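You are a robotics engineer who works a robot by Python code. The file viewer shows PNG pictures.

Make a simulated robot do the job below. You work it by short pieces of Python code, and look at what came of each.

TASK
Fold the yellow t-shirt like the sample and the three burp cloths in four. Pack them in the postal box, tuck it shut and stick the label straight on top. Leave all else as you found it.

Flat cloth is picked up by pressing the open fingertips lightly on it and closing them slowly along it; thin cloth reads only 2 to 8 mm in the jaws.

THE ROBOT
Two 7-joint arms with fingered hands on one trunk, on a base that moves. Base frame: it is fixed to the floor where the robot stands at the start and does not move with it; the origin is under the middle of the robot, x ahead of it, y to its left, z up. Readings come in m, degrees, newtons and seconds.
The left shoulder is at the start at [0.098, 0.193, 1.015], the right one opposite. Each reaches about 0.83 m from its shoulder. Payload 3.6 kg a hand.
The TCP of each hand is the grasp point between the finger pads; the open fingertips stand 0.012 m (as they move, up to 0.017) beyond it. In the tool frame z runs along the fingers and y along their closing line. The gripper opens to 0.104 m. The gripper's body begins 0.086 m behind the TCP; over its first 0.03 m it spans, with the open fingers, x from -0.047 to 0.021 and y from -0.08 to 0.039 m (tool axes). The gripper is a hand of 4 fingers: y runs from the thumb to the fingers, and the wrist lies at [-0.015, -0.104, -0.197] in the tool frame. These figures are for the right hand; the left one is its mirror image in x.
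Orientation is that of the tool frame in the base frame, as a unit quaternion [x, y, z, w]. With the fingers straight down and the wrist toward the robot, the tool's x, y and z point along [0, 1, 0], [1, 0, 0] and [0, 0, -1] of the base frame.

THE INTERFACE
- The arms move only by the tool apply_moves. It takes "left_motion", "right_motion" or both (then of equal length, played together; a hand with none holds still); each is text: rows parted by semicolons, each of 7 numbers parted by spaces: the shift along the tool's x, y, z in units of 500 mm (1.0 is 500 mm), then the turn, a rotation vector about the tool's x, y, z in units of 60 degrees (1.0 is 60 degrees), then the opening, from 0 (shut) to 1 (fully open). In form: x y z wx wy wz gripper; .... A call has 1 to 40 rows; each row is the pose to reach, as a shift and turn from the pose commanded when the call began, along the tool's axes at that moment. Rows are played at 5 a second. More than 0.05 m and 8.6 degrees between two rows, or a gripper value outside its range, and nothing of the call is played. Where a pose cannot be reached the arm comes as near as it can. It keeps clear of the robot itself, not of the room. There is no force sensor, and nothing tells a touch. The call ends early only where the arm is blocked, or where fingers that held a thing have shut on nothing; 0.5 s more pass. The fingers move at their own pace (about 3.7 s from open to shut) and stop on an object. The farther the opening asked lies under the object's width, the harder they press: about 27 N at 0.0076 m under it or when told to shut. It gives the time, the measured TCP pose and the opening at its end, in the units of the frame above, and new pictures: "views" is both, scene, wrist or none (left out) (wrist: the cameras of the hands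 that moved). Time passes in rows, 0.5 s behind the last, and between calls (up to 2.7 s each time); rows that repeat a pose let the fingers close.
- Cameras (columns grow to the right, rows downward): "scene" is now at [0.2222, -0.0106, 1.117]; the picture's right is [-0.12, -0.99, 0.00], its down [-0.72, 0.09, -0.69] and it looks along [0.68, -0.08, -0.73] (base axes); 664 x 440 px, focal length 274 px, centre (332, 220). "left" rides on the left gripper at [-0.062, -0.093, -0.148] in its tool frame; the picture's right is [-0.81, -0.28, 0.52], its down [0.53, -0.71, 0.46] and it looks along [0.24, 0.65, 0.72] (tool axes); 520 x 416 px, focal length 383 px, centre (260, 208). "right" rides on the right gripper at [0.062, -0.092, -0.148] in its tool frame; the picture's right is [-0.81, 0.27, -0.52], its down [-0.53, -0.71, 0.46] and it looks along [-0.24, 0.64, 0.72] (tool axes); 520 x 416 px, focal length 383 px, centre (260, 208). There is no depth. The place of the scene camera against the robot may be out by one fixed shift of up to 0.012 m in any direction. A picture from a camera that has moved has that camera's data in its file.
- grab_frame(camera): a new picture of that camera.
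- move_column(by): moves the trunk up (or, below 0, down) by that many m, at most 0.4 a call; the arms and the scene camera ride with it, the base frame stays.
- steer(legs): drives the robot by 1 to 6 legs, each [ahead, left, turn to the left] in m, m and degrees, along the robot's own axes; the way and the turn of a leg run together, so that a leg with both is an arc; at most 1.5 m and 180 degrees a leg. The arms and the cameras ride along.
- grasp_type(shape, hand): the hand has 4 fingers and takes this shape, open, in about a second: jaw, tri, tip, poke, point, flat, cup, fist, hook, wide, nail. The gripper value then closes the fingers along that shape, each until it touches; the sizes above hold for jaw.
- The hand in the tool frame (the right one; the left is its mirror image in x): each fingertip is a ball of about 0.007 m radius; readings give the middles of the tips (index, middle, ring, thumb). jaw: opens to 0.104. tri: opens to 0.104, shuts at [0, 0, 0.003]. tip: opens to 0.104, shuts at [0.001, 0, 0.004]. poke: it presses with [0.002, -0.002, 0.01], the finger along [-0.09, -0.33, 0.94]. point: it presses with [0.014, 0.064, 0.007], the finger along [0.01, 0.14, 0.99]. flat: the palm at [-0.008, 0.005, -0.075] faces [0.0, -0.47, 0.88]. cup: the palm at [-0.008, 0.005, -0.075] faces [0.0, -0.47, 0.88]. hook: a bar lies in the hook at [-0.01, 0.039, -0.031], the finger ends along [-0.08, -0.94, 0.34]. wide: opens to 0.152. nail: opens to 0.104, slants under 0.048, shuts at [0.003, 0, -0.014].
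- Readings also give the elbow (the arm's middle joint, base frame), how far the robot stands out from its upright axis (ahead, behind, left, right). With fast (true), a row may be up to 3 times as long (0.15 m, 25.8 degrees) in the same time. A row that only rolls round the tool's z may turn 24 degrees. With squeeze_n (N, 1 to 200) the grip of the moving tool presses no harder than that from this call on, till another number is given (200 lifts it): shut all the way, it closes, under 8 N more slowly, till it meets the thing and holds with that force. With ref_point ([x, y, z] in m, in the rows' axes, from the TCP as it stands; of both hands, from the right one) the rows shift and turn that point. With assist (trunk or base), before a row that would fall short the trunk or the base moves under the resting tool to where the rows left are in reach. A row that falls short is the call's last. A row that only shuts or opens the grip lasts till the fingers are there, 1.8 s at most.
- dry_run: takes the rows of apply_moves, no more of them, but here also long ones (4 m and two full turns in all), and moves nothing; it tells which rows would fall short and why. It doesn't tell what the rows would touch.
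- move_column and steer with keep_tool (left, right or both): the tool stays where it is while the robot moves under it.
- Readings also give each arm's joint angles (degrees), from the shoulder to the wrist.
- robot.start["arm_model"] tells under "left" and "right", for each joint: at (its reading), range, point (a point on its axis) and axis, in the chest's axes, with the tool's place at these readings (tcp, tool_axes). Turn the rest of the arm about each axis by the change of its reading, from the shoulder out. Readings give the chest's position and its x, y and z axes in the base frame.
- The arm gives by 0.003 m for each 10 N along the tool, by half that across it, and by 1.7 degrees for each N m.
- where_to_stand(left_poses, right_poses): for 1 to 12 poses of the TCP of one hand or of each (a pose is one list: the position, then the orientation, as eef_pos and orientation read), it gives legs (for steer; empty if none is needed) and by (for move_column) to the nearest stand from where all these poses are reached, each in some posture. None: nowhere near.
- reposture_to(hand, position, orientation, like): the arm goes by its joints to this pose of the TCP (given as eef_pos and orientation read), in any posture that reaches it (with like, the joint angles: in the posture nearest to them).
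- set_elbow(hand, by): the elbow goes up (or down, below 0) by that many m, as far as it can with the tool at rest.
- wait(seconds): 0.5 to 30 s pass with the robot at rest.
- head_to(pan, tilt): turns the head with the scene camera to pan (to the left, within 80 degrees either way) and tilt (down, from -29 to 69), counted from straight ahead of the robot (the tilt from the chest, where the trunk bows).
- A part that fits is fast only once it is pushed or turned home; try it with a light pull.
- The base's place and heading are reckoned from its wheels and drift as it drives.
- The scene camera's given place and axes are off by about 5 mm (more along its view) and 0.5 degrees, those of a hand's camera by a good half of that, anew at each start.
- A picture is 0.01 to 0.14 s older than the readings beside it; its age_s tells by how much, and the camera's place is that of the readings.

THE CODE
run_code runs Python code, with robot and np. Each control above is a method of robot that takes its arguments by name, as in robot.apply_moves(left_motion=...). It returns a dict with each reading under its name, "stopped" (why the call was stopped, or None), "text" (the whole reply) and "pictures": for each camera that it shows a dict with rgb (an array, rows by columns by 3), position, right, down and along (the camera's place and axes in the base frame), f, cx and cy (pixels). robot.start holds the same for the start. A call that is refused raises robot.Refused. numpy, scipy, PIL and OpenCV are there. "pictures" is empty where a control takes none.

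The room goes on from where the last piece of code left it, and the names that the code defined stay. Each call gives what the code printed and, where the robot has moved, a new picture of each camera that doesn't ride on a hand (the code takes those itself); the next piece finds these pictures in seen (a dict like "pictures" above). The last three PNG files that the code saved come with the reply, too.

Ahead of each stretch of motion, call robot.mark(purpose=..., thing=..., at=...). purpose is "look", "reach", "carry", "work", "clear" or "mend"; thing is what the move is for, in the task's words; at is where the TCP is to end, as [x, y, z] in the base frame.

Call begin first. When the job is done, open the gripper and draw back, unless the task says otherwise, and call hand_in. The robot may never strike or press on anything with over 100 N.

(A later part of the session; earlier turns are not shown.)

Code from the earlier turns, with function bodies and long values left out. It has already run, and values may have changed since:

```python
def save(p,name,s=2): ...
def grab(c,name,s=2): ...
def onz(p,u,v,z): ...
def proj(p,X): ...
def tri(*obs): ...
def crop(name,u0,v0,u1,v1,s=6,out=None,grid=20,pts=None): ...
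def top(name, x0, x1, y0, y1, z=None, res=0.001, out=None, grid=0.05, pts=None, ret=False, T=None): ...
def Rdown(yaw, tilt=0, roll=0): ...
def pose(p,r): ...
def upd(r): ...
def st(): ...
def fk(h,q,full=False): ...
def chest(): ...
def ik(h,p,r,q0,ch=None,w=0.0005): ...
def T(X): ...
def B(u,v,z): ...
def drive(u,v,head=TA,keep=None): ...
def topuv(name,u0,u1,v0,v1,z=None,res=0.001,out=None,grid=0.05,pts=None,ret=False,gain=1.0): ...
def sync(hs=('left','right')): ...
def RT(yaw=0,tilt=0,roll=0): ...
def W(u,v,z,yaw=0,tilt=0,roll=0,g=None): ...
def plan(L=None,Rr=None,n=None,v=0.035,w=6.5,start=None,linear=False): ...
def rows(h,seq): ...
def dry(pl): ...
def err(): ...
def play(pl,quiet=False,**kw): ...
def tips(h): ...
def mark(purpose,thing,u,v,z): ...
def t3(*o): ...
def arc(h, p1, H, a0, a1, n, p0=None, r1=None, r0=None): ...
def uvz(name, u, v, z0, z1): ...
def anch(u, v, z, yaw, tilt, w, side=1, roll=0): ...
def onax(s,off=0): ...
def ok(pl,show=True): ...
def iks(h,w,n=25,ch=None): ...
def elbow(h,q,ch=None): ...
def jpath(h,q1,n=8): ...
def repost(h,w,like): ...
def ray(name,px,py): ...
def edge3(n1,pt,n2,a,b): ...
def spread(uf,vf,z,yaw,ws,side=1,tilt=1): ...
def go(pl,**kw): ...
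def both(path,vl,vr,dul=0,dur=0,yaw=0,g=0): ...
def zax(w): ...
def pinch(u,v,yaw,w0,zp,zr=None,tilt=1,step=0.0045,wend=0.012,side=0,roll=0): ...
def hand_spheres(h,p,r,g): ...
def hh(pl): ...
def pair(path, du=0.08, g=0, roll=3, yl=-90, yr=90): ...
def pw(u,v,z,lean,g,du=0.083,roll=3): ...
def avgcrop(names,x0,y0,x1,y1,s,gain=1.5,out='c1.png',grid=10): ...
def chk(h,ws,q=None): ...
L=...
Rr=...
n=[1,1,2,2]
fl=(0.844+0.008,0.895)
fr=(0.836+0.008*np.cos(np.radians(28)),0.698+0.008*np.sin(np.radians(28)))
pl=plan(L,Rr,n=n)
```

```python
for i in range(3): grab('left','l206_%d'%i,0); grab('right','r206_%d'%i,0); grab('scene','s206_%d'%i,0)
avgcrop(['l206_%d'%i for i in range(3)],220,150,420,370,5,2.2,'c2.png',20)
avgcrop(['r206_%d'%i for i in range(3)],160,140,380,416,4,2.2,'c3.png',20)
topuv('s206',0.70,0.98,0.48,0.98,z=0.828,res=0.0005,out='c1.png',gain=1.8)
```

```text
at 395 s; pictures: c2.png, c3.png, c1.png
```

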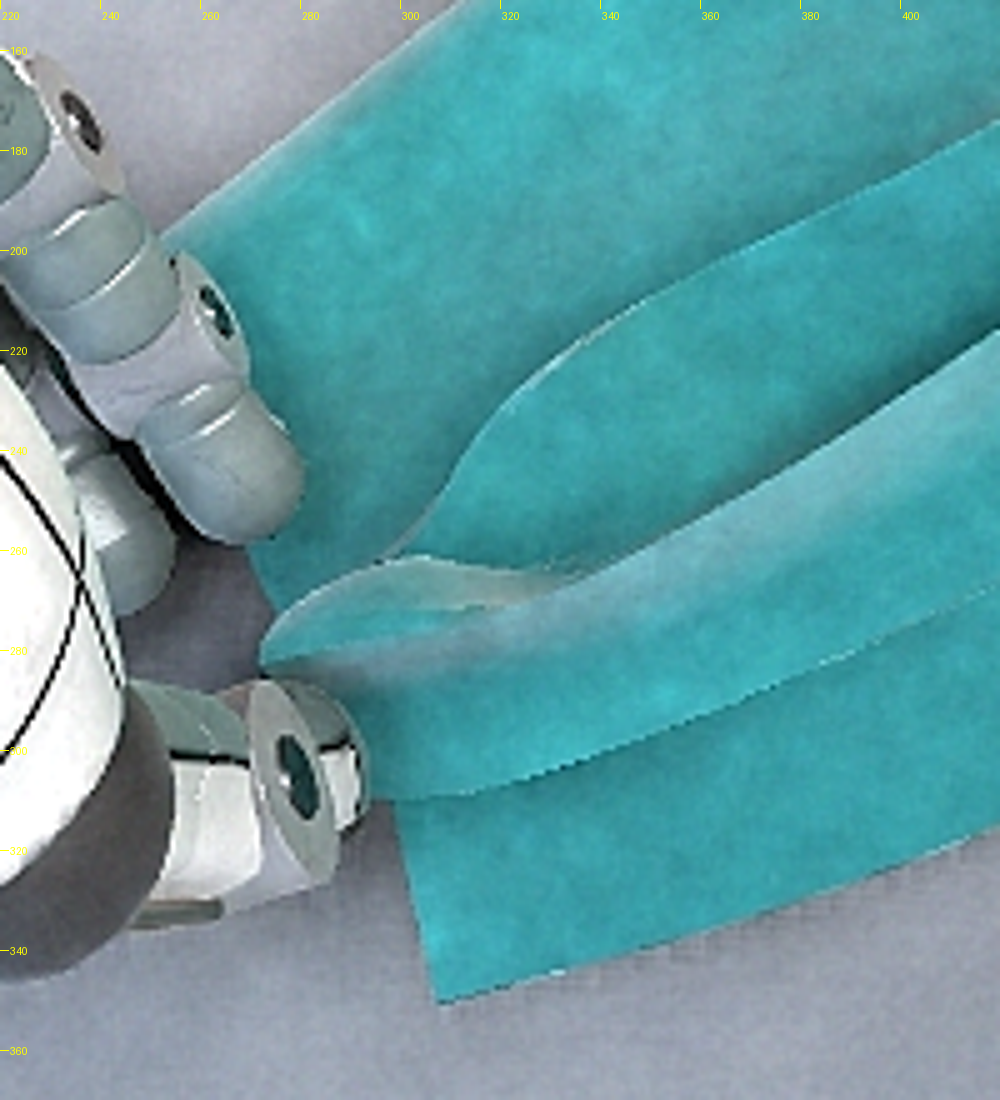

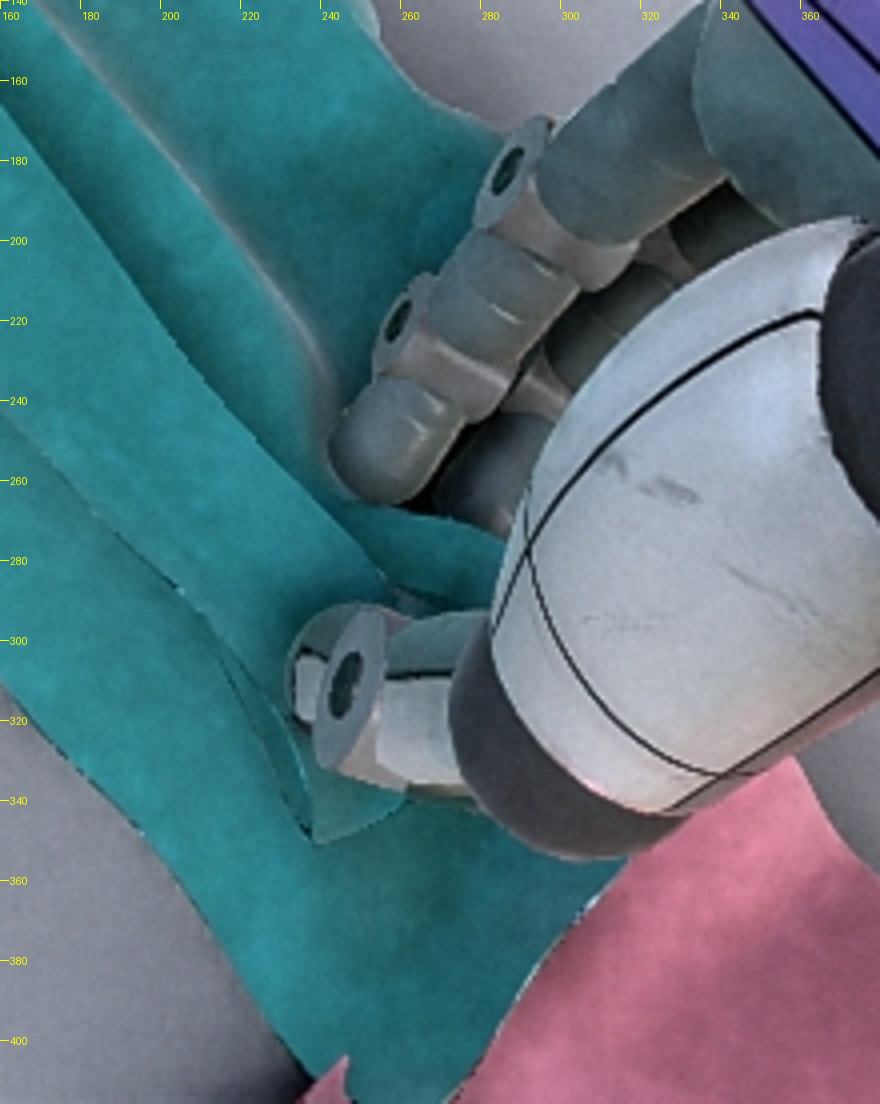

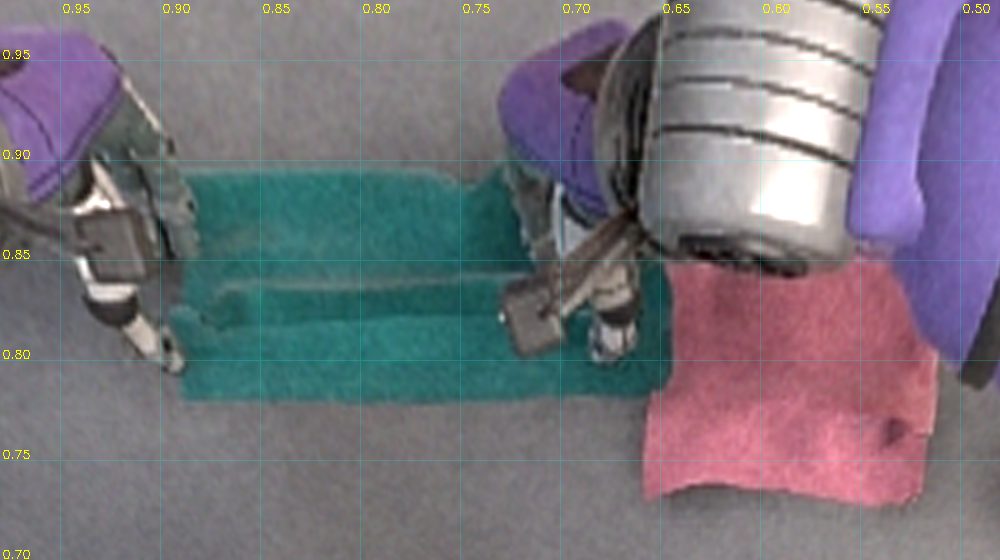

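```python
fl=(0.864,0.852); fr=(0.864,0.705); w0=0.043
L=[W(0.828,0.893,0.85,-2,1,g=0.04),anch(*fl,0.852,0,0.3,w0,1),anch(*fl,0.830,0,0.3,w0,1)]
Rr=[W(0.822,0.691,0.85,24,1,g=0.04),anch(*fr,0.852,8,0.3,w0,1),anch(*fr,0.830,8,0.3,w0,1)]
n=[1,3,3]
for w in (0.048,0.053,0.058,0.063,0.068,0.068):
    L.append(anch(*fl,0.830,0,0.3,w,1)); Rr.append(anch(*fr,0.830,8,0.3,w,1)); n.append(1)
L+=[anch(*fl,0.845,0,0.3,0.068,1),W(0.79,0.86,0.92,-12,0,g=0.056)]
Rr+=[anch(*fr,0.845,8,0.3,0.068,1),W(0.83,0.67,0.92,20,0,g=0.056)]
n+=[1,3]
pl=plan(L,Rr,n=n)
print(np.round(hh(pl),3))
mark('work','teal burp cloth',0.82,0.78,0.83)
go(pl)
grab('scene','s207',0); grab('left','l207',2); grab('right','r207',2)
topuv('s207',0.70,0.98,0.48,0.98,z=0.828,res=0.0005,out='c1.png',gain=1.8)
```

```text
[ 0.085  0.058  0.023 -0.001 -0.001 -0.001 -0.001 -0.     0.     0.
  0.001  0.001  0.001  0.001  0.019  0.047  0.085]
["left joints allow a turn about the tool's z of: [210.0, -120.0]", "right joints allow a turn about the tool's z of: [130.0, -190.0]"]
rows 17 clock 399.4
left at [0.79   0.86   0.9201] off mm [-0.  -0.   0.1] deg 0.27 w 0.0554 jaw q [70.7, 64.1, -59.6, 126.7, 42.5, -67.0, 49.8]
right at [0.8305 0.6702 0.9201] off mm [0.5 0.2 0.1] deg 0.26 w 0.0555 jaw q [90.7, 28.9, -80.3, 109.8, 38.0, -75.6, 61.3]
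at 399 s; pictures: scene, l207.png, r207.png, c1.png
```

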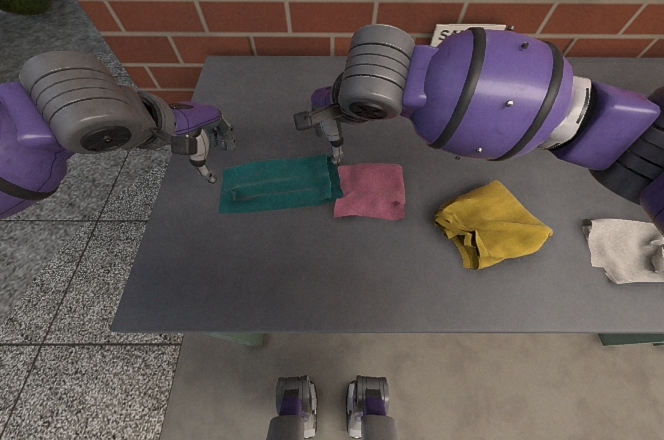

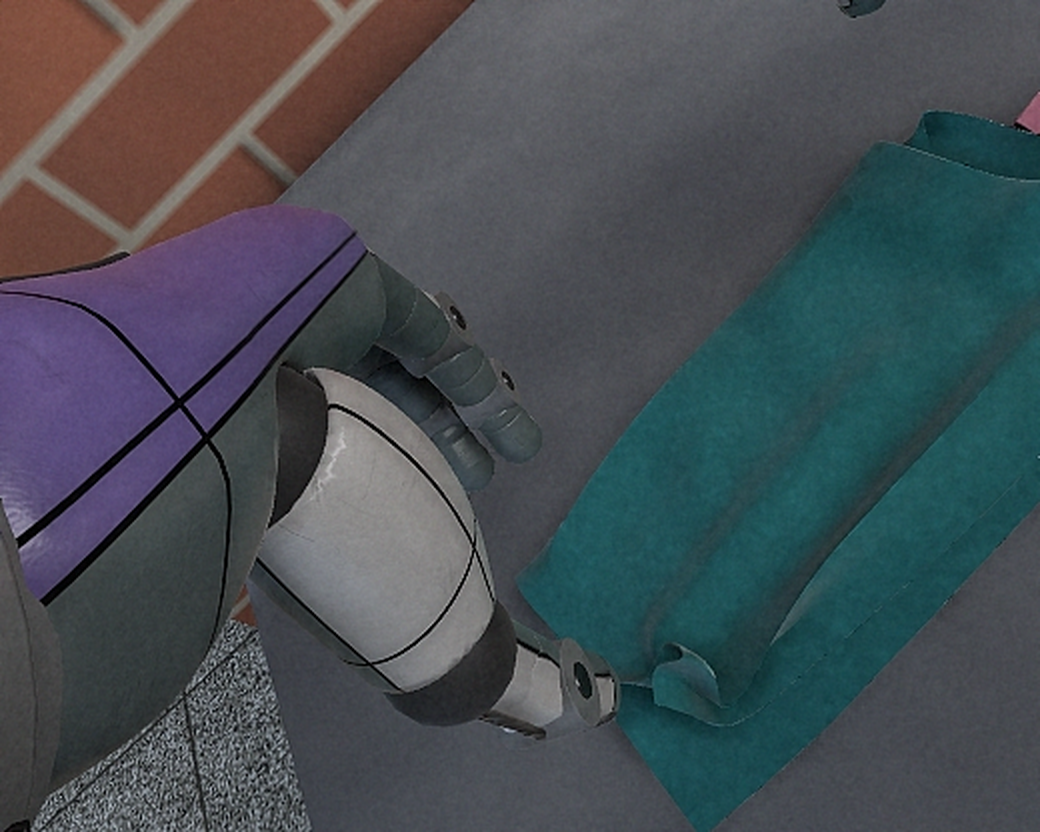

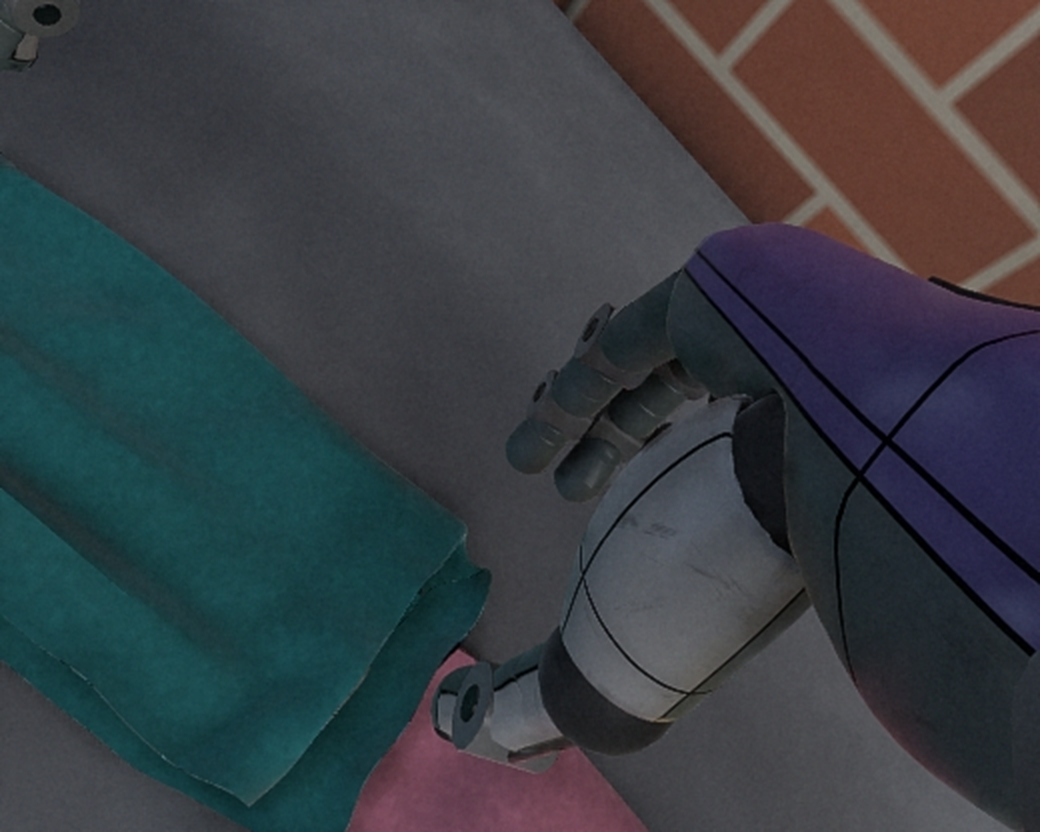

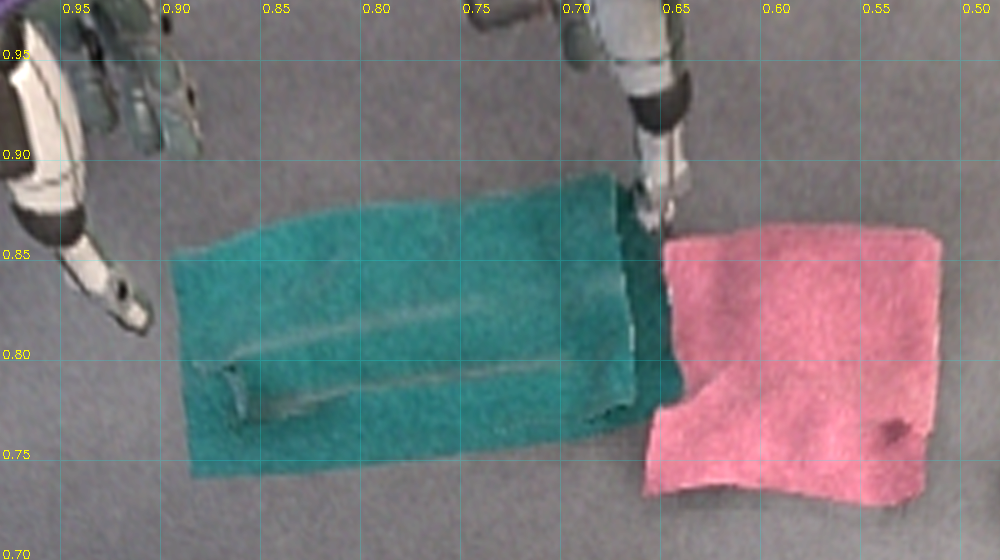

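```python
a=pw(0.78,0.76,0.9,20,0.0)
print(a[0][1].as_matrix().round(3),T(a[0][0]),'\n',a[1][1].as_matrix().round(3),T(a[1][0]))
for rl in (3,-3):
    print(rl,np.degrees((W(0.78,0.76,0.9,-90,-20,rl)[1].inv()*a[0][1]).magnitude()),np.degrees((W(0.78,0.76,0.9,90,20,rl)[1].inv()*a[1][1]).magnitude()))
for x,y in ((220,212),(331,202),(337,198),(222,169),(327,156),(275,208),(275,160)):
    print(np.round(T(onz('s207',x,y,0.826))[:2],4))
```

```text
[[ 0.993  0.119  0.009]
 [ 0.109 -0.932  0.345]
 [ 0.049 -0.342 -0.938]] [0.78 0.76 0.9 ] 
 [[-0.988 -0.119 -0.095]
 [-0.145  0.932  0.332]
 [ 0.049  0.342 -0.938]] [0.863 0.76  0.9  ]
3 0.0 0.0
-3 6.000000000000001 6.000000000000001
[0.7461 0.8829]
[0.7696 0.663 ]
[0.7792 0.6509]
[0.853  0.8992]
[0.8897 0.6723]
[0.7554 0.7748]
[0.8781 0.7869]
at 399 s; pictures: none, as the robot has not moved
```

```python
def pq(uc,vc,z,psi,lean,g,du=0.08,roll=3,t0=0):
    c,s=np.cos(np.radians(psi)),np.sin(np.radians(psi))
    return (W(uc-c*du/2,vc-s*du/2,z,-90+psi,-lean+t0,roll,g=g),W(uc+c*du/2,vc+s*du/2,z,90+psi,lean+t0,roll,g=g))
def unz(ps): return [p[0] for p in ps],[p[1] for p in ps]
uc,vc,psi=0.819,0.7745,8
w0=0.046; zp=0.8302
L=[W(0.775,0.82,0.91,-55,0,2,g=w0)]; Rr=[W(0.865,0.72,0.91,68,0,2,g=w0)]
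ps=[pq(uc,vc,0.875,psi,0,w0,t0=1),pq(uc,vc,0.842,psi,0,w0,t0=1),pq(uc,vc,zp,psi,0,w0,t0=1)]
n=[7,5,2,2]
ws=list(np.arange(w0-0.0045,0.011,-0.0045))
for i,w in enumerate(ws): ps.append(pq(uc,vc,zp+0.002*(i+1)/len(ws),psi,0,w,t0=1)); n.append(1)
for i in range(4): ps.append(pq(uc,vc,0.8325,psi,0,0,t0=1)); n.append(1)
ps+=[pq(uc,vc-0.003,0.855,psi,0,0),pq(uc+0.002,vc-0.014,0.882,psi,0,0)]; n+=[2,2]
a,b=unz(ps); L+=a; Rr+=b
pl=plan(L,Rr,n=n)
print(np.round(hh(pl),3)); print(ok(pl))
ps2=[pq(0.824,0.725,0.922,6,0,0),pq(0.826,0.655,0.948,4,0,0),pq(0.823,0.59,0.922,2,12,0),pq(0.82,0.55,0.88,0,22,0),pq(0.818,0.532,0.846,0,28,0)]
a,b=unz(ps2)
pl2=plan(L+a,Rr+b,n=n+[2,2,2,2,2])
print(np.round(hh(pl2),3)[-10:],len(pl2['left']))
print(chk('left',a),chk('right',b))
```

```text
[0.105 0.094 0.081 0.07  0.059 0.042 0.029 0.023 0.023 0.018 0.014 0.023
 0.023 0.023 0.023 0.023 0.023 0.023 0.023 0.023 0.023 0.023 0.023 0.023
 0.023 0.023 0.023 0.023 0.023 0.023 0.023]
True
[0.023 0.023 0.023 0.023 0.023 0.023 0.023 0.023 0.023 0.023] 41
left [0.784 0.721 0.922] [ 76.  42. -58. 107.  81. -69. -32.] 0.0
left [0.786 0.652 0.948] [ 82.  31. -60. 104.  78. -72. -25.] 0.0
left [0.783 0.589 0.922] [ 88.  15. -70.  93.  70. -79. -19.] 0.0
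left [0.78 0.55 0.88] [ 89.   2. -77.  79.  65. -81. -19.] 0.0
left [0.778 0.532 0.846] [ 88.  -5. -81.  68.  62. -81. -21.] 0.0
right [0.864 0.729 0.922] [ 94.  11. -71.  62.  96. -72. -53.] 0.0
right [0.866 0.658 0.948] [ 95.  22. -68.  71.  99. -75. -51.] 0.0
right [0.863 0.591 0.922] [ 85.  33. -60.  72. 108. -73. -66.] 0.0
right [0.86 0.55 0.88] [ 75.  35. -54.  64. 117. -74. -81.] 0.0
right [0.858 0.532 0.846] [ 72.  33. -50.  52. 121. -78. -94.] 0.0
None None
at 399 s; pictures: scene
```

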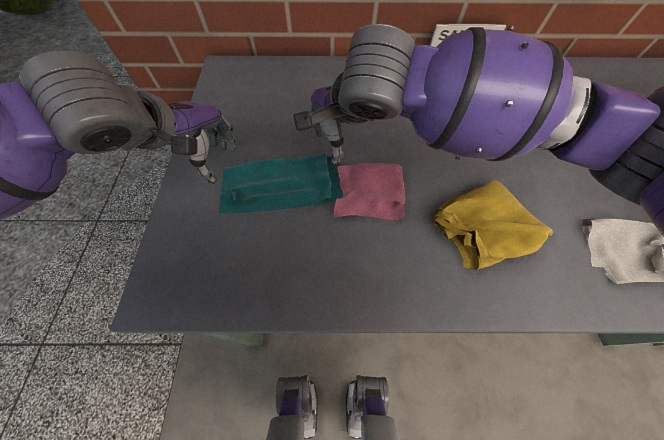

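```python
mark('reach','teal burp cloth',uc,vc,zp)
go(pl)
grab('scene','s208',0); grab('left','l208',2); grab('right','r208',2)
crop('s208',190,110,420,240,6,out='c1.png',grid=0)
```

```text
["left joints allow a turn about the tool's z of: [80.0, -140.0]", "right joints allow a turn about the tool's z of: [70.0, -10.0]"]
rows 31 clock 407.1
left at [0.7812 0.7552 0.8821] off mm [-0.2  0.2  0.1] deg 0.12 w 0.0118 jaw q [78.7, 49.0, -68.6, 106.0, 84.7, -57.0, -35.7]
right at [0.8607 0.7661 0.8825] off mm [0.1 0.1 0.5] deg 0.18 w 0.006 jaw q [94.6, 3.6, -79.1, 50.7, 102.2, -65.8, -59.2]
at 407 s; pictures: scene, l208.png, r208.png, c1.png
```

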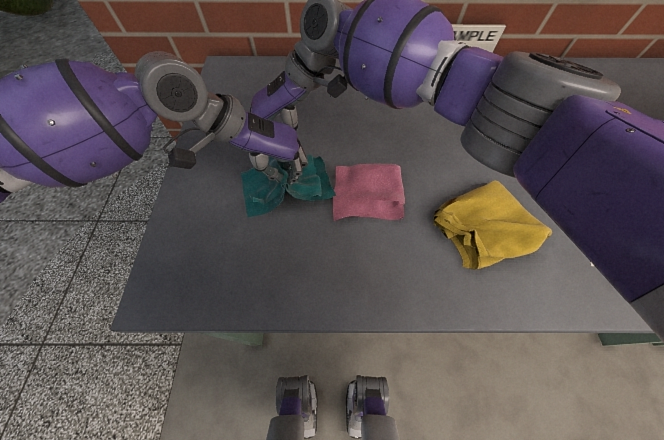

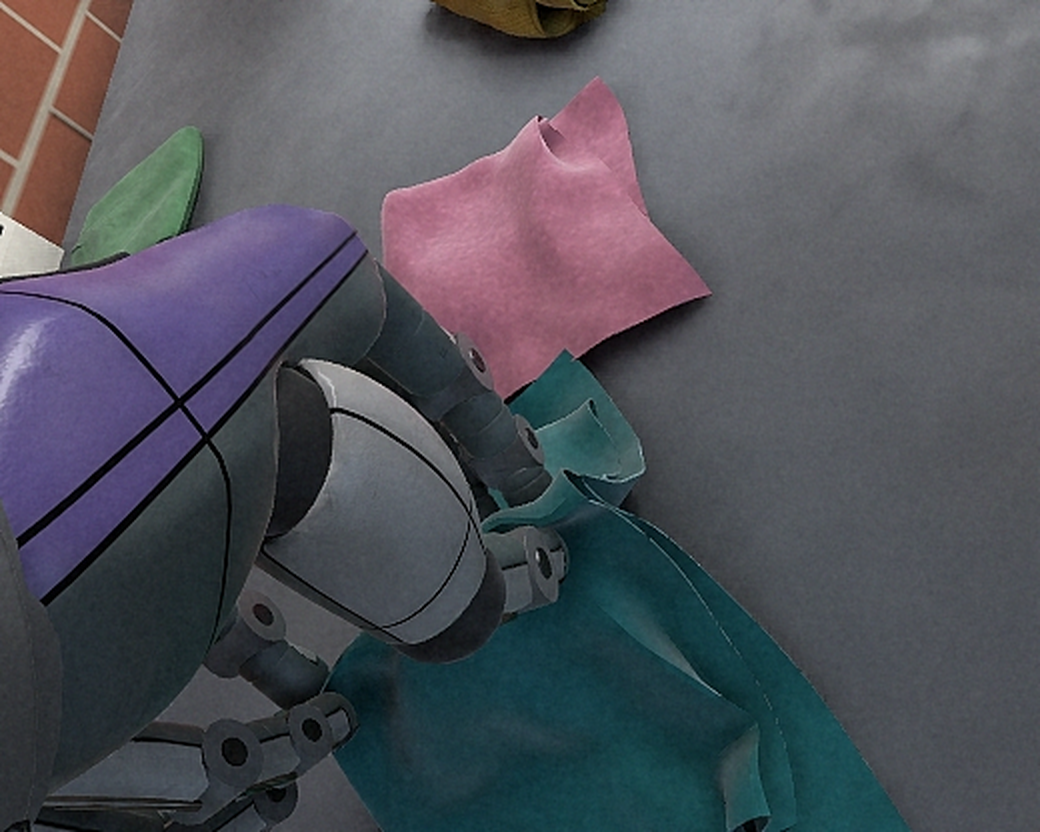

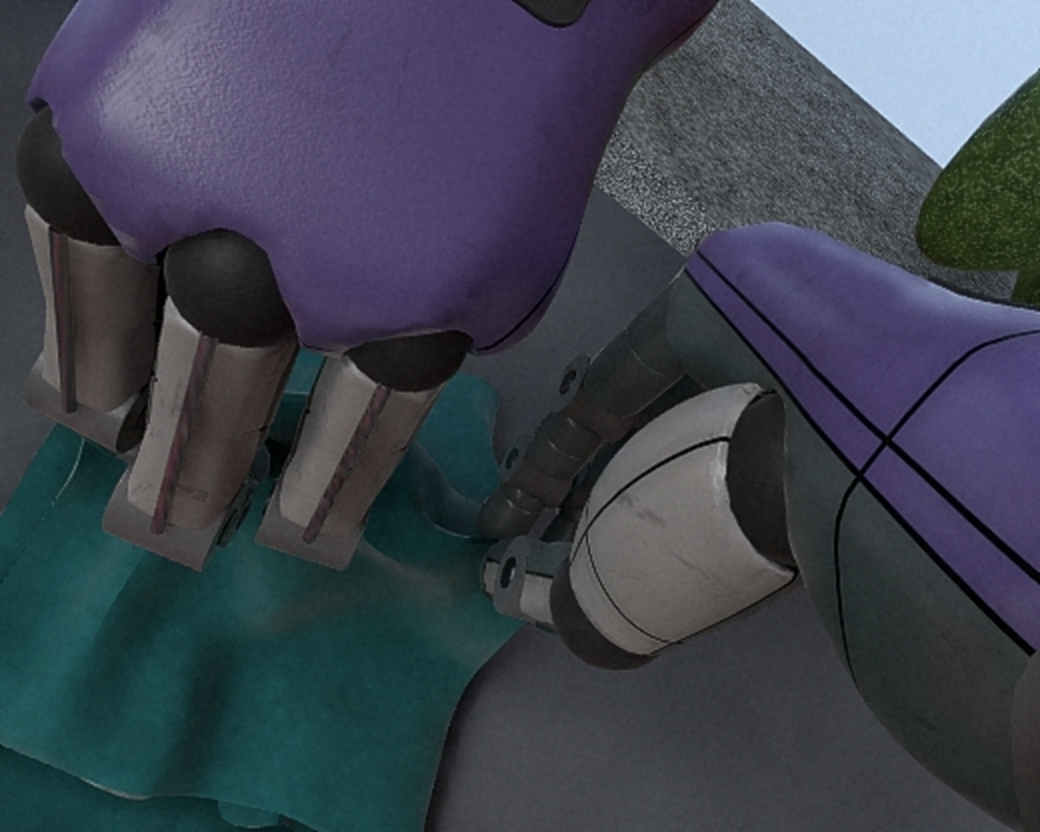

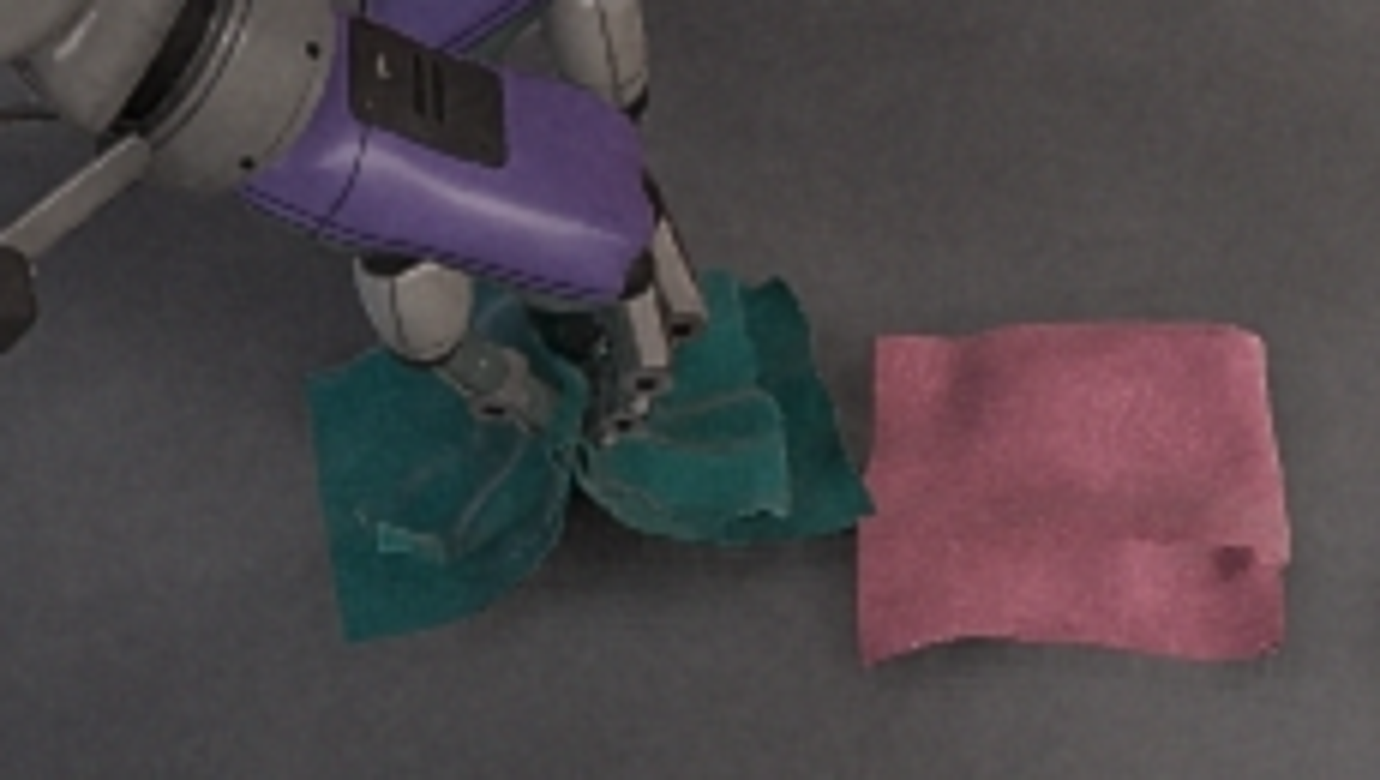

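```python
ps2=[pq(0.824,0.722,0.917,6,0,0),pq(0.826,0.655,0.942,4,0,0)]
a,b=unz(ps2)
pl=plan(a,b,n=[3,4])
mark('work','teal burp cloth',0.826,0.655,0.942)
go(pl)
grab('scene','s209',0); grab('left','l209',2); grab('right','r209',2)
crop('s209',220,110,450,240,6,out='c1.png',grid=0)
```

```text
["left joints allow a turn about the tool's z of: [80.0, -140.0]", "right joints allow a turn about the tool's z of: [70.0, -40.0]"]
rows 7 clock 409.3
left at [0.7857 0.6527 0.9417] off mm [-0.4  0.4 -0.3] deg 0.18 w 0.0103 jaw q [88.5, 33.6, -70.3, 104.1, 81.6, -64.2, -23.5]
right at [0.8657 0.6579 0.942 ] off mm [-0.2  0.1  0. ] deg 0.21 w 0.0054 jaw q [98.3, 23.6, -76.6, 70.6, 104.8, -69.7, -52.8]
at 410 s; pictures: scene, l209.png, r209.png, c1.png
```

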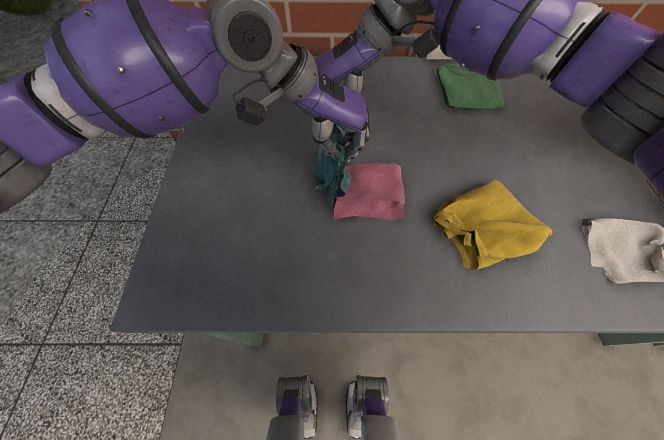

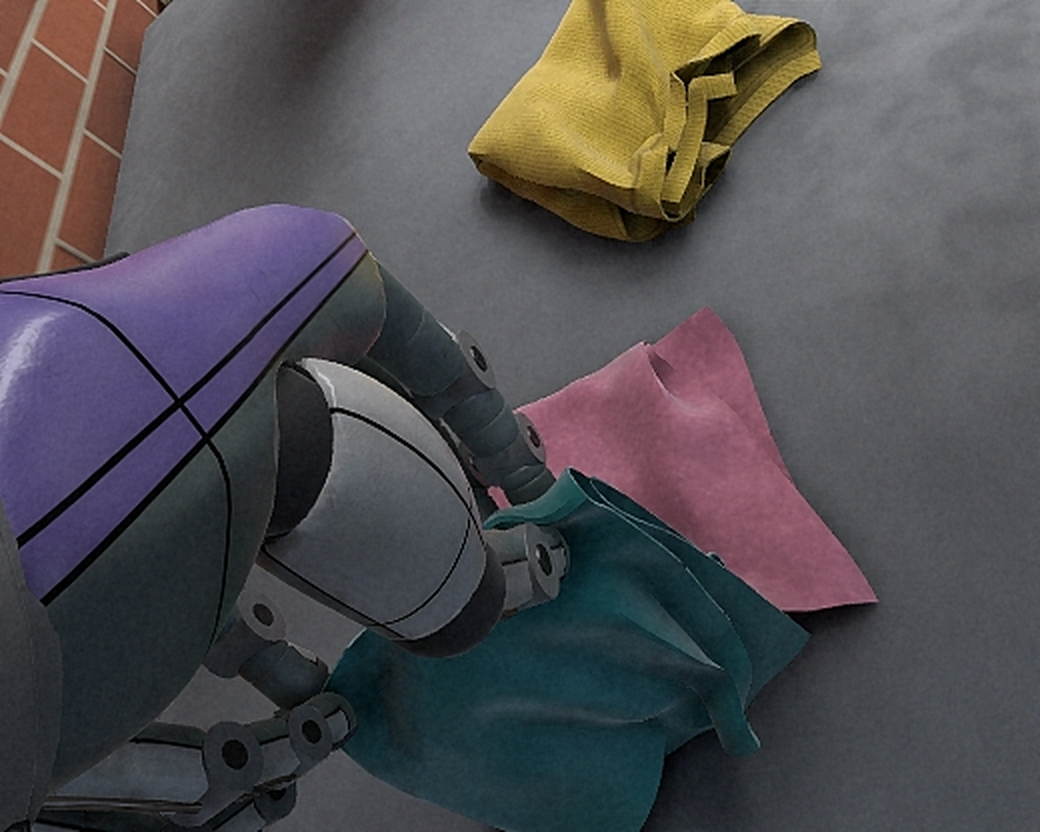

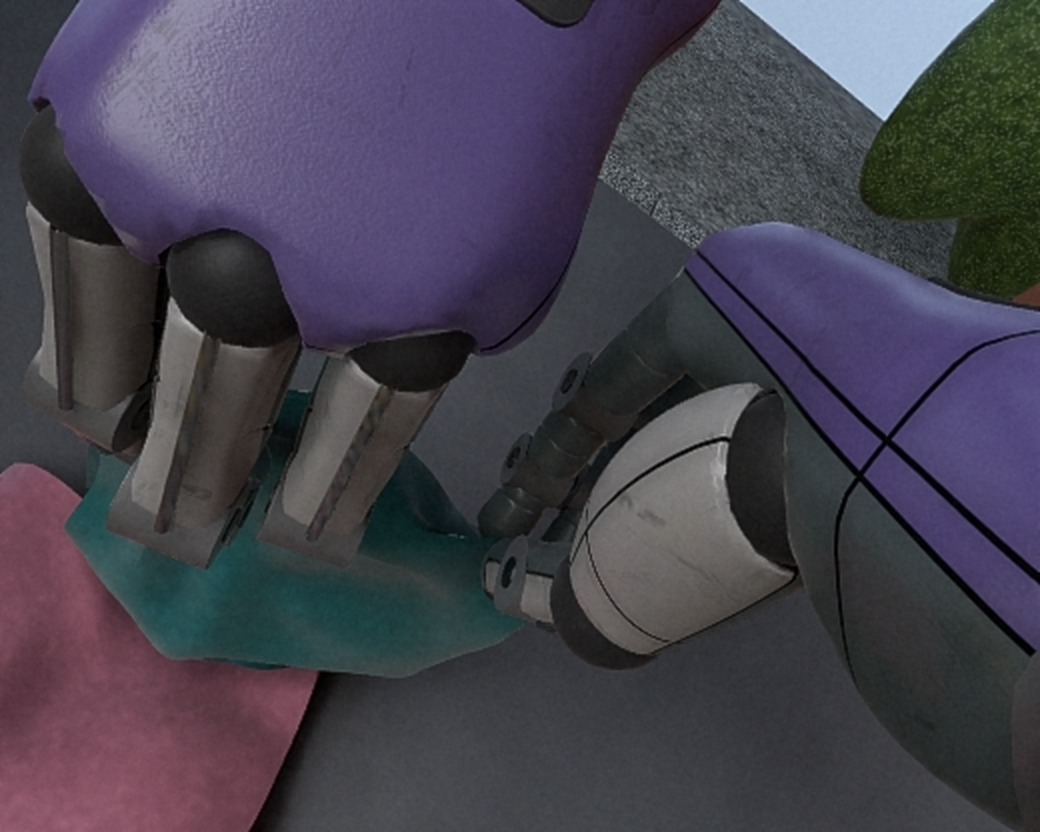

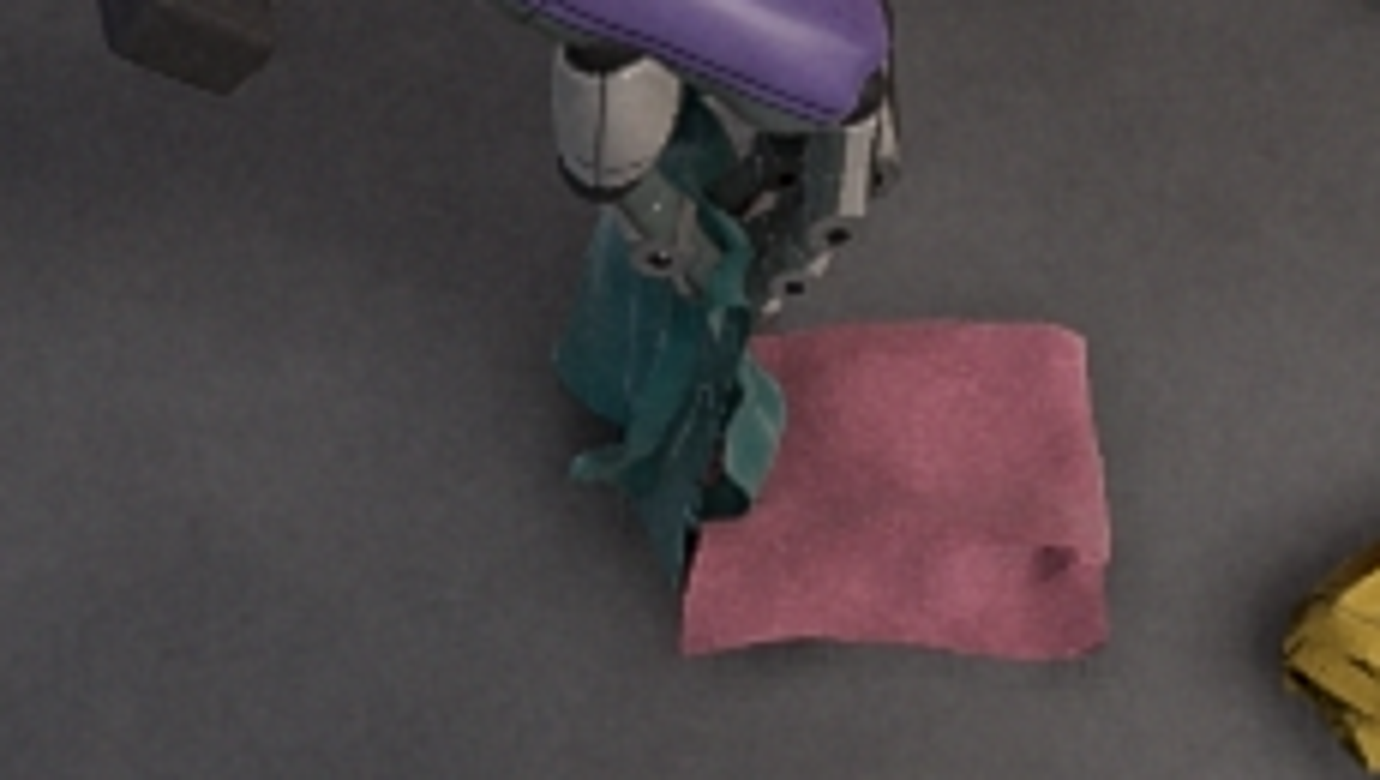

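```python
ps2=[pq(0.824,0.600,0.930,2,8,0),pq(0.822,0.562,0.897,1,18,0),pq(0.821,0.541,0.868,0,25,0),pq(0.82,0.534,0.851,0,28,0)]
a,b=unz(ps2)
pl=plan(a,b,n=[3,3,2,2])
mark('work','teal burp cloth',0.82,0.534,0.851)
go(pl)
grab('scene','s210',0); grab('left','l210',2); grab('right','r210',2)
crop('s210',270,110,500,240,6,out='c1.png',grid=0)
```

```text
["left joints allow a turn about the tool's z of: [30.0, -110.0]", "right joints allow a turn about the tool's z of: [50.0, -30.0]"]
rows 10 clock 412.1
left at [0.7795 0.5341 0.8508] off mm [-0.5  0.1 -0.2] deg 0.33 w 0.0081 jaw q [93.4, -4.8, -87.9, 67.9, 70.0, -76.7, -18.8]
right at [0.8596 0.5342 0.851 ] off mm [-0.4  0.2  0. ] deg 0.2 w 0.0054 jaw q [75.4, 34.1, -58.5, 51.8, 128.4, -75.5, -95.3]
at 412 s; pictures: scene, l210.png, r210.png, c1.png
```

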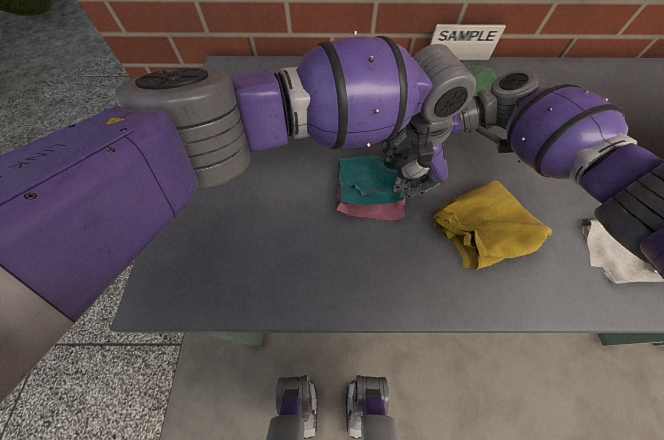

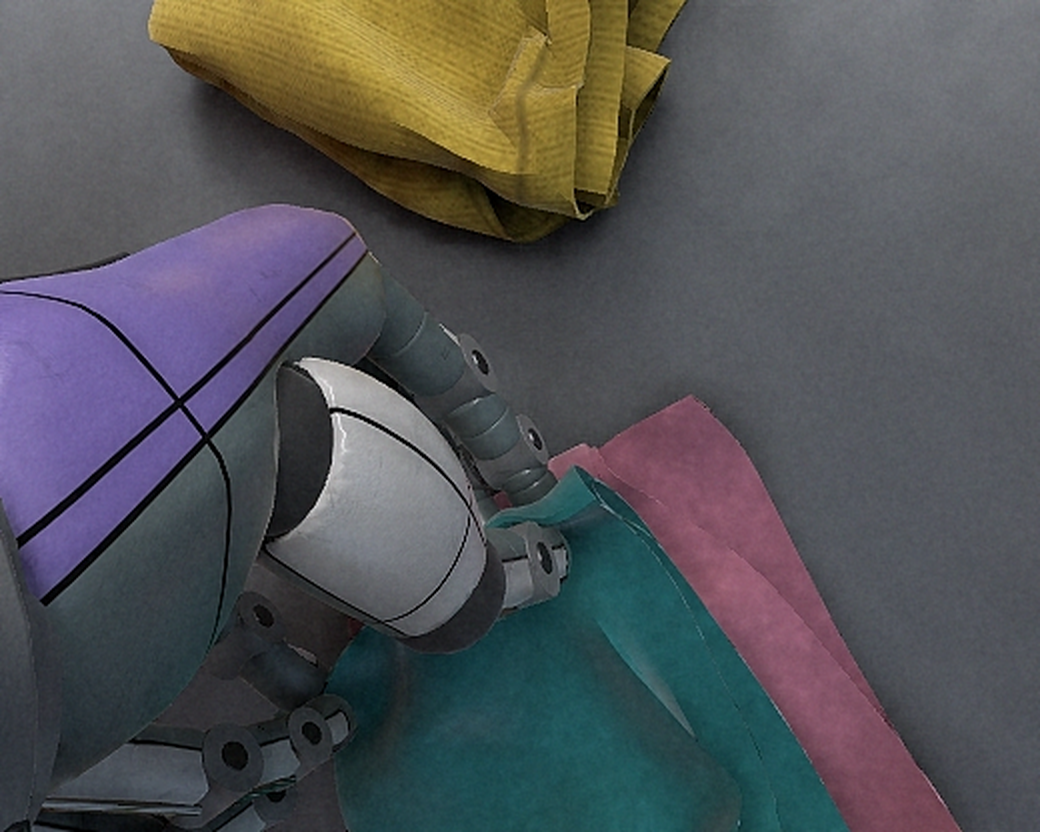

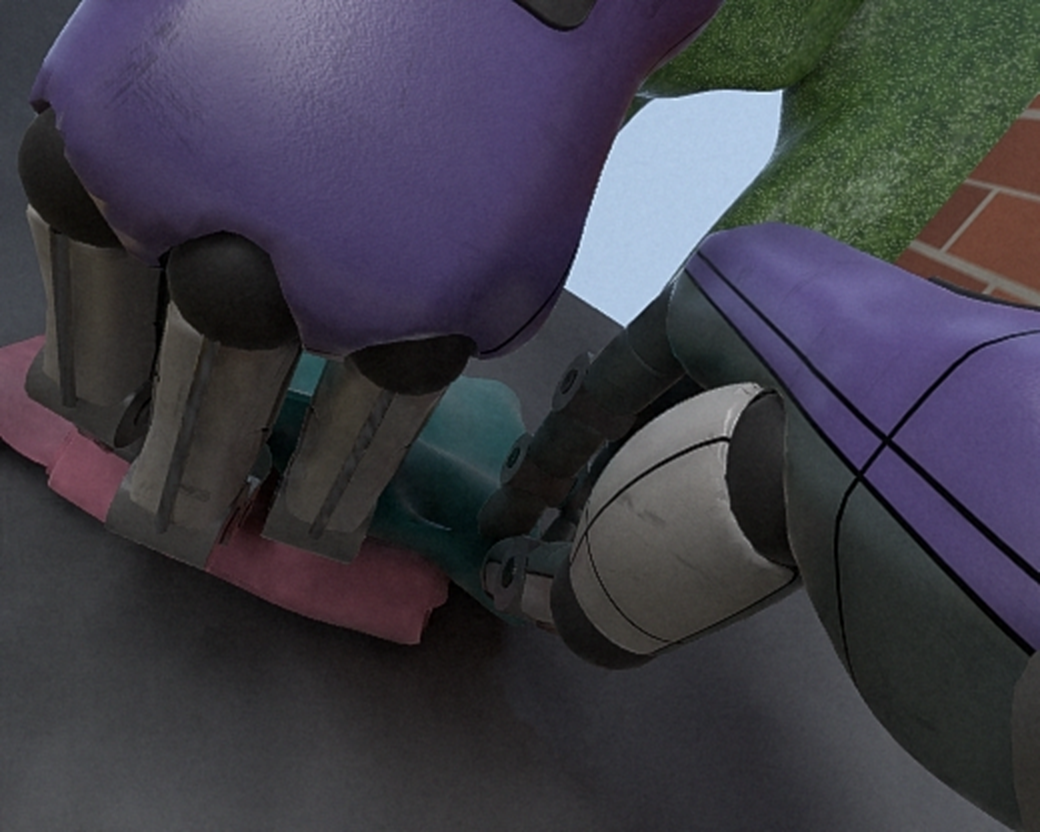

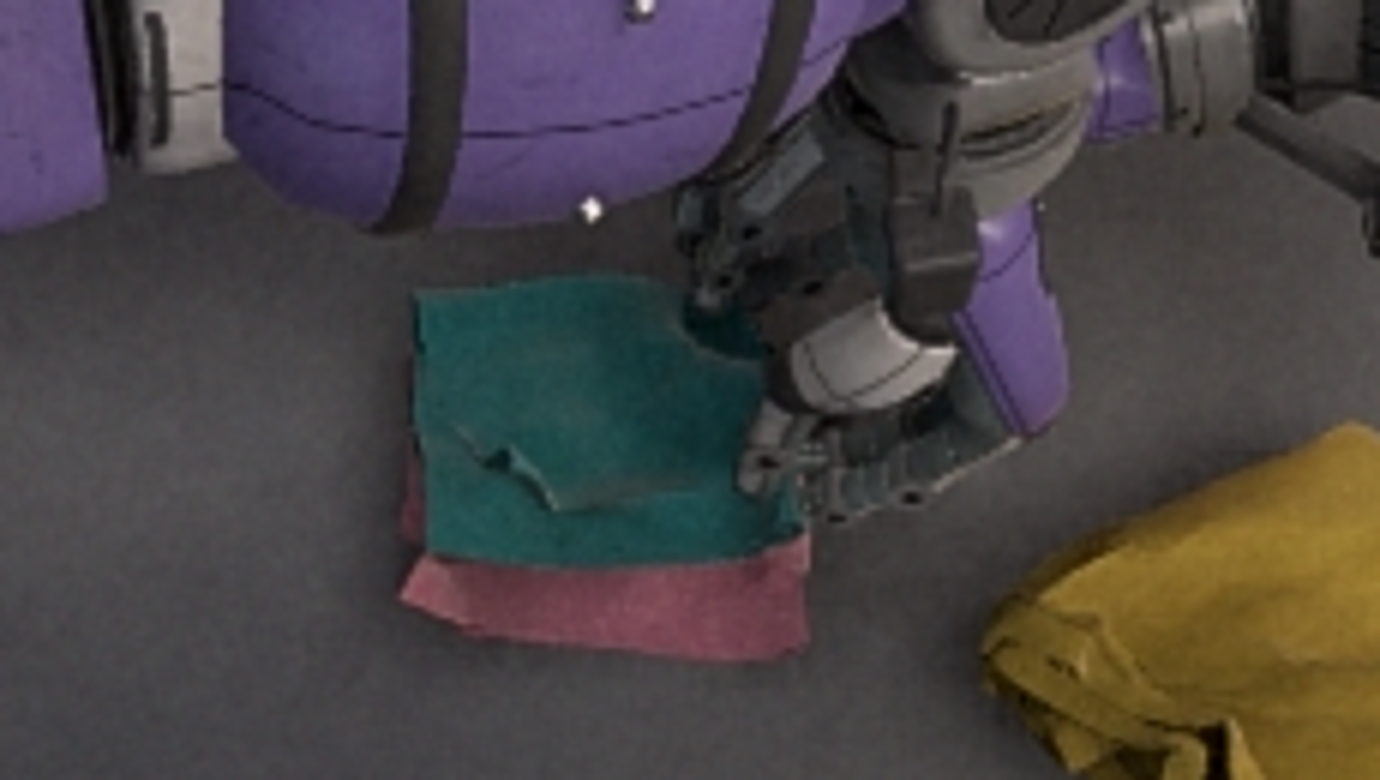

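```python
def lj(un,uf,v,z,lean,w,g=None,roll=3,psi=0):
    # facing hands, the jaws on the left (+v) side anchored at v, z
    a=anch(un,v,z,-90+psi,-lean,w,-1,roll); b=anch(uf,v,z,90+psi,lean,w,1,roll)
    if g is not None: a=(a[0],a[1],g); b=(b[0],b[1],g)
    return a,b
ps=[pq(0.813,0.529,0.848,0,26,0)]; n=[2]
vj=0.543
for w,ln,z,vv in ((0.014,22,0.851,0.541),(0.020,18,0.851,0.542),(0.026,14,0.850,0.544),(0.032,10,0.849,0.545),(0.037,6,0.847,0.546),(0.039,3,0.843,0.546)):
    ps.append(lj(0.772,0.849,vv,z,ln,w)); n.append(1)
ps.append(lj(0.772,0.847,0.546,0.8315,1,0.039)); n.append(2)
for w,ln in ((0.0345,1),(0.03,0),(0.0255,-2),(0.021,-6),(0.0165,-10),(0.012,-13)):
    ps.append(lj(0.772,0.847,0.546,0.8315,ln,w)); n.append(1)
for i in range(4): ps.append(lj(0.772,0.847,0.546,0.833,-13,0.010,g=0)); n.append(1)
ps+=[pq(0.8095,0.537,0.856,0,-3,0,du=0.076),pq(0.8095,0.548,0.885,0,5,0,du=0.076)]; n+=[2,2]
a,b=unz(ps)
for p,q in zip(a,b): print(np.round(T(p[0]),4),np.round(T(q[0]),4),round(p[2],4))
pl=plan(a,b,n=n); print(np.round(hh(pl),3),ok(pl))
for x,y in ((404.5,200),(404,212),(403,178),(402,167)): print(np.round(T(onz('s208',x,y,0.83)),4))
```

```text
[0.773 0.529 0.848] [0.853 0.529 0.848] 0.0
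[0.7718 0.5262 0.8453] [0.8492 0.5262 0.8453] 0.1346
[0.7718 0.5243 0.8454] [0.8492 0.5243 0.8454] 0.1923
[0.7718 0.5233 0.8449] [0.8492 0.5233 0.8449] 0.25
[0.7718 0.5213 0.8449] [0.8492 0.5213 0.8449] 0.3077
[0.7718 0.5198 0.8443] [0.8492 0.5198 0.8443] 0.3558
[0.7718 0.5189 0.8416] [0.8492 0.5189 0.8416] 0.375
[0.7718 0.5189 0.831 ] [0.8472 0.5189 0.831 ] 0.375
[0.7718 0.5212 0.8311] [0.8472 0.5212 0.8311] 0.3317
[0.7718 0.5235 0.8315] [0.8472 0.5235 0.8315] 0.2885
[0.7718 0.5259 0.8322] [0.8472 0.5259 0.8322] 0.2452
[0.7718 0.5285 0.8334] [0.8472 0.5285 0.8334] 0.2019
[0.7718 0.5311 0.8342] [0.8472 0.5311 0.8342] 0.1587
[0.7718 0.5336 0.8344] [0.8472 0.5336 0.8344] 0.1154
[0.7718 0.5346 0.8357] [0.8472 0.5346 0.8357] 0
[0.7718 0.5346 0.8357] [0.8472 0.5346 0.8357] 0
[0.7718 0.5346 0.8357] [0.8472 0.5346 0.8357] 0
[0.7718 0.5346 0.8357] [0.8472 0.5346 0.8357] 0
[0.7715 0.537  0.856 ] [0.8475 0.537  0.856 ] 0.0
[0.7715 0.548  0.885 ] [0.8475 0.548  0.885 ] 0.0
[0.024 0.023 0.02  0.02  0.02  0.02  0.02  0.02  0.019 0.018 0.018 0.018
 0.018 0.018 0.018 0.018 0.018 0.018 0.018 0.018 0.018 0.019 0.019 0.019] True
[0.7722 0.5146 0.83  ]
[0.7443 0.519  0.83  ]
[0.8268 0.511  0.83  ]
[0.8561 0.5097 0.83  ]
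at 412 s; pictures: scene
```

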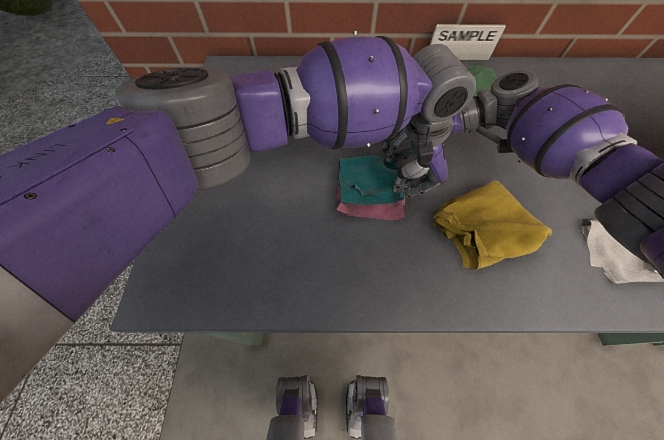

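```python
k=7
pl=plan(a[:k],b[:k],n=n[:k])
mark('reach','pink and teal burp cloths',0.81,0.519,0.842)
go(pl)
grab('scene','s211',0); grab('left','l211',2); grab('right','r211',2)
crop('s211',300,130,470,240,8,out='c1.png',grid=0)
```

```text
["left joints allow a turn about the tool's z of: [70.0, -130.0]", "right joints allow a turn about the tool's z of: [80.0, -70.0]"]
rows 8 clock 414.1
left at [0.7723 0.5188 0.8415] off mm [ 0.5 -0.1 -0.1] deg 0.34 w 0.0357 jaw q [84.6, 9.4, -81.5, 82.9, 70.2, -56.6, -22.7]
right at [0.8494 0.5187 0.8415] off mm [ 0.2 -0.2 -0.1] deg 0.39 w 0.0376 jaw q [83.9, 39.8, -72.2, 70.4, 109.0, -66.1, -71.8]
at 414 s; pictures: scene, l211.png, r211.png, c1.png
```

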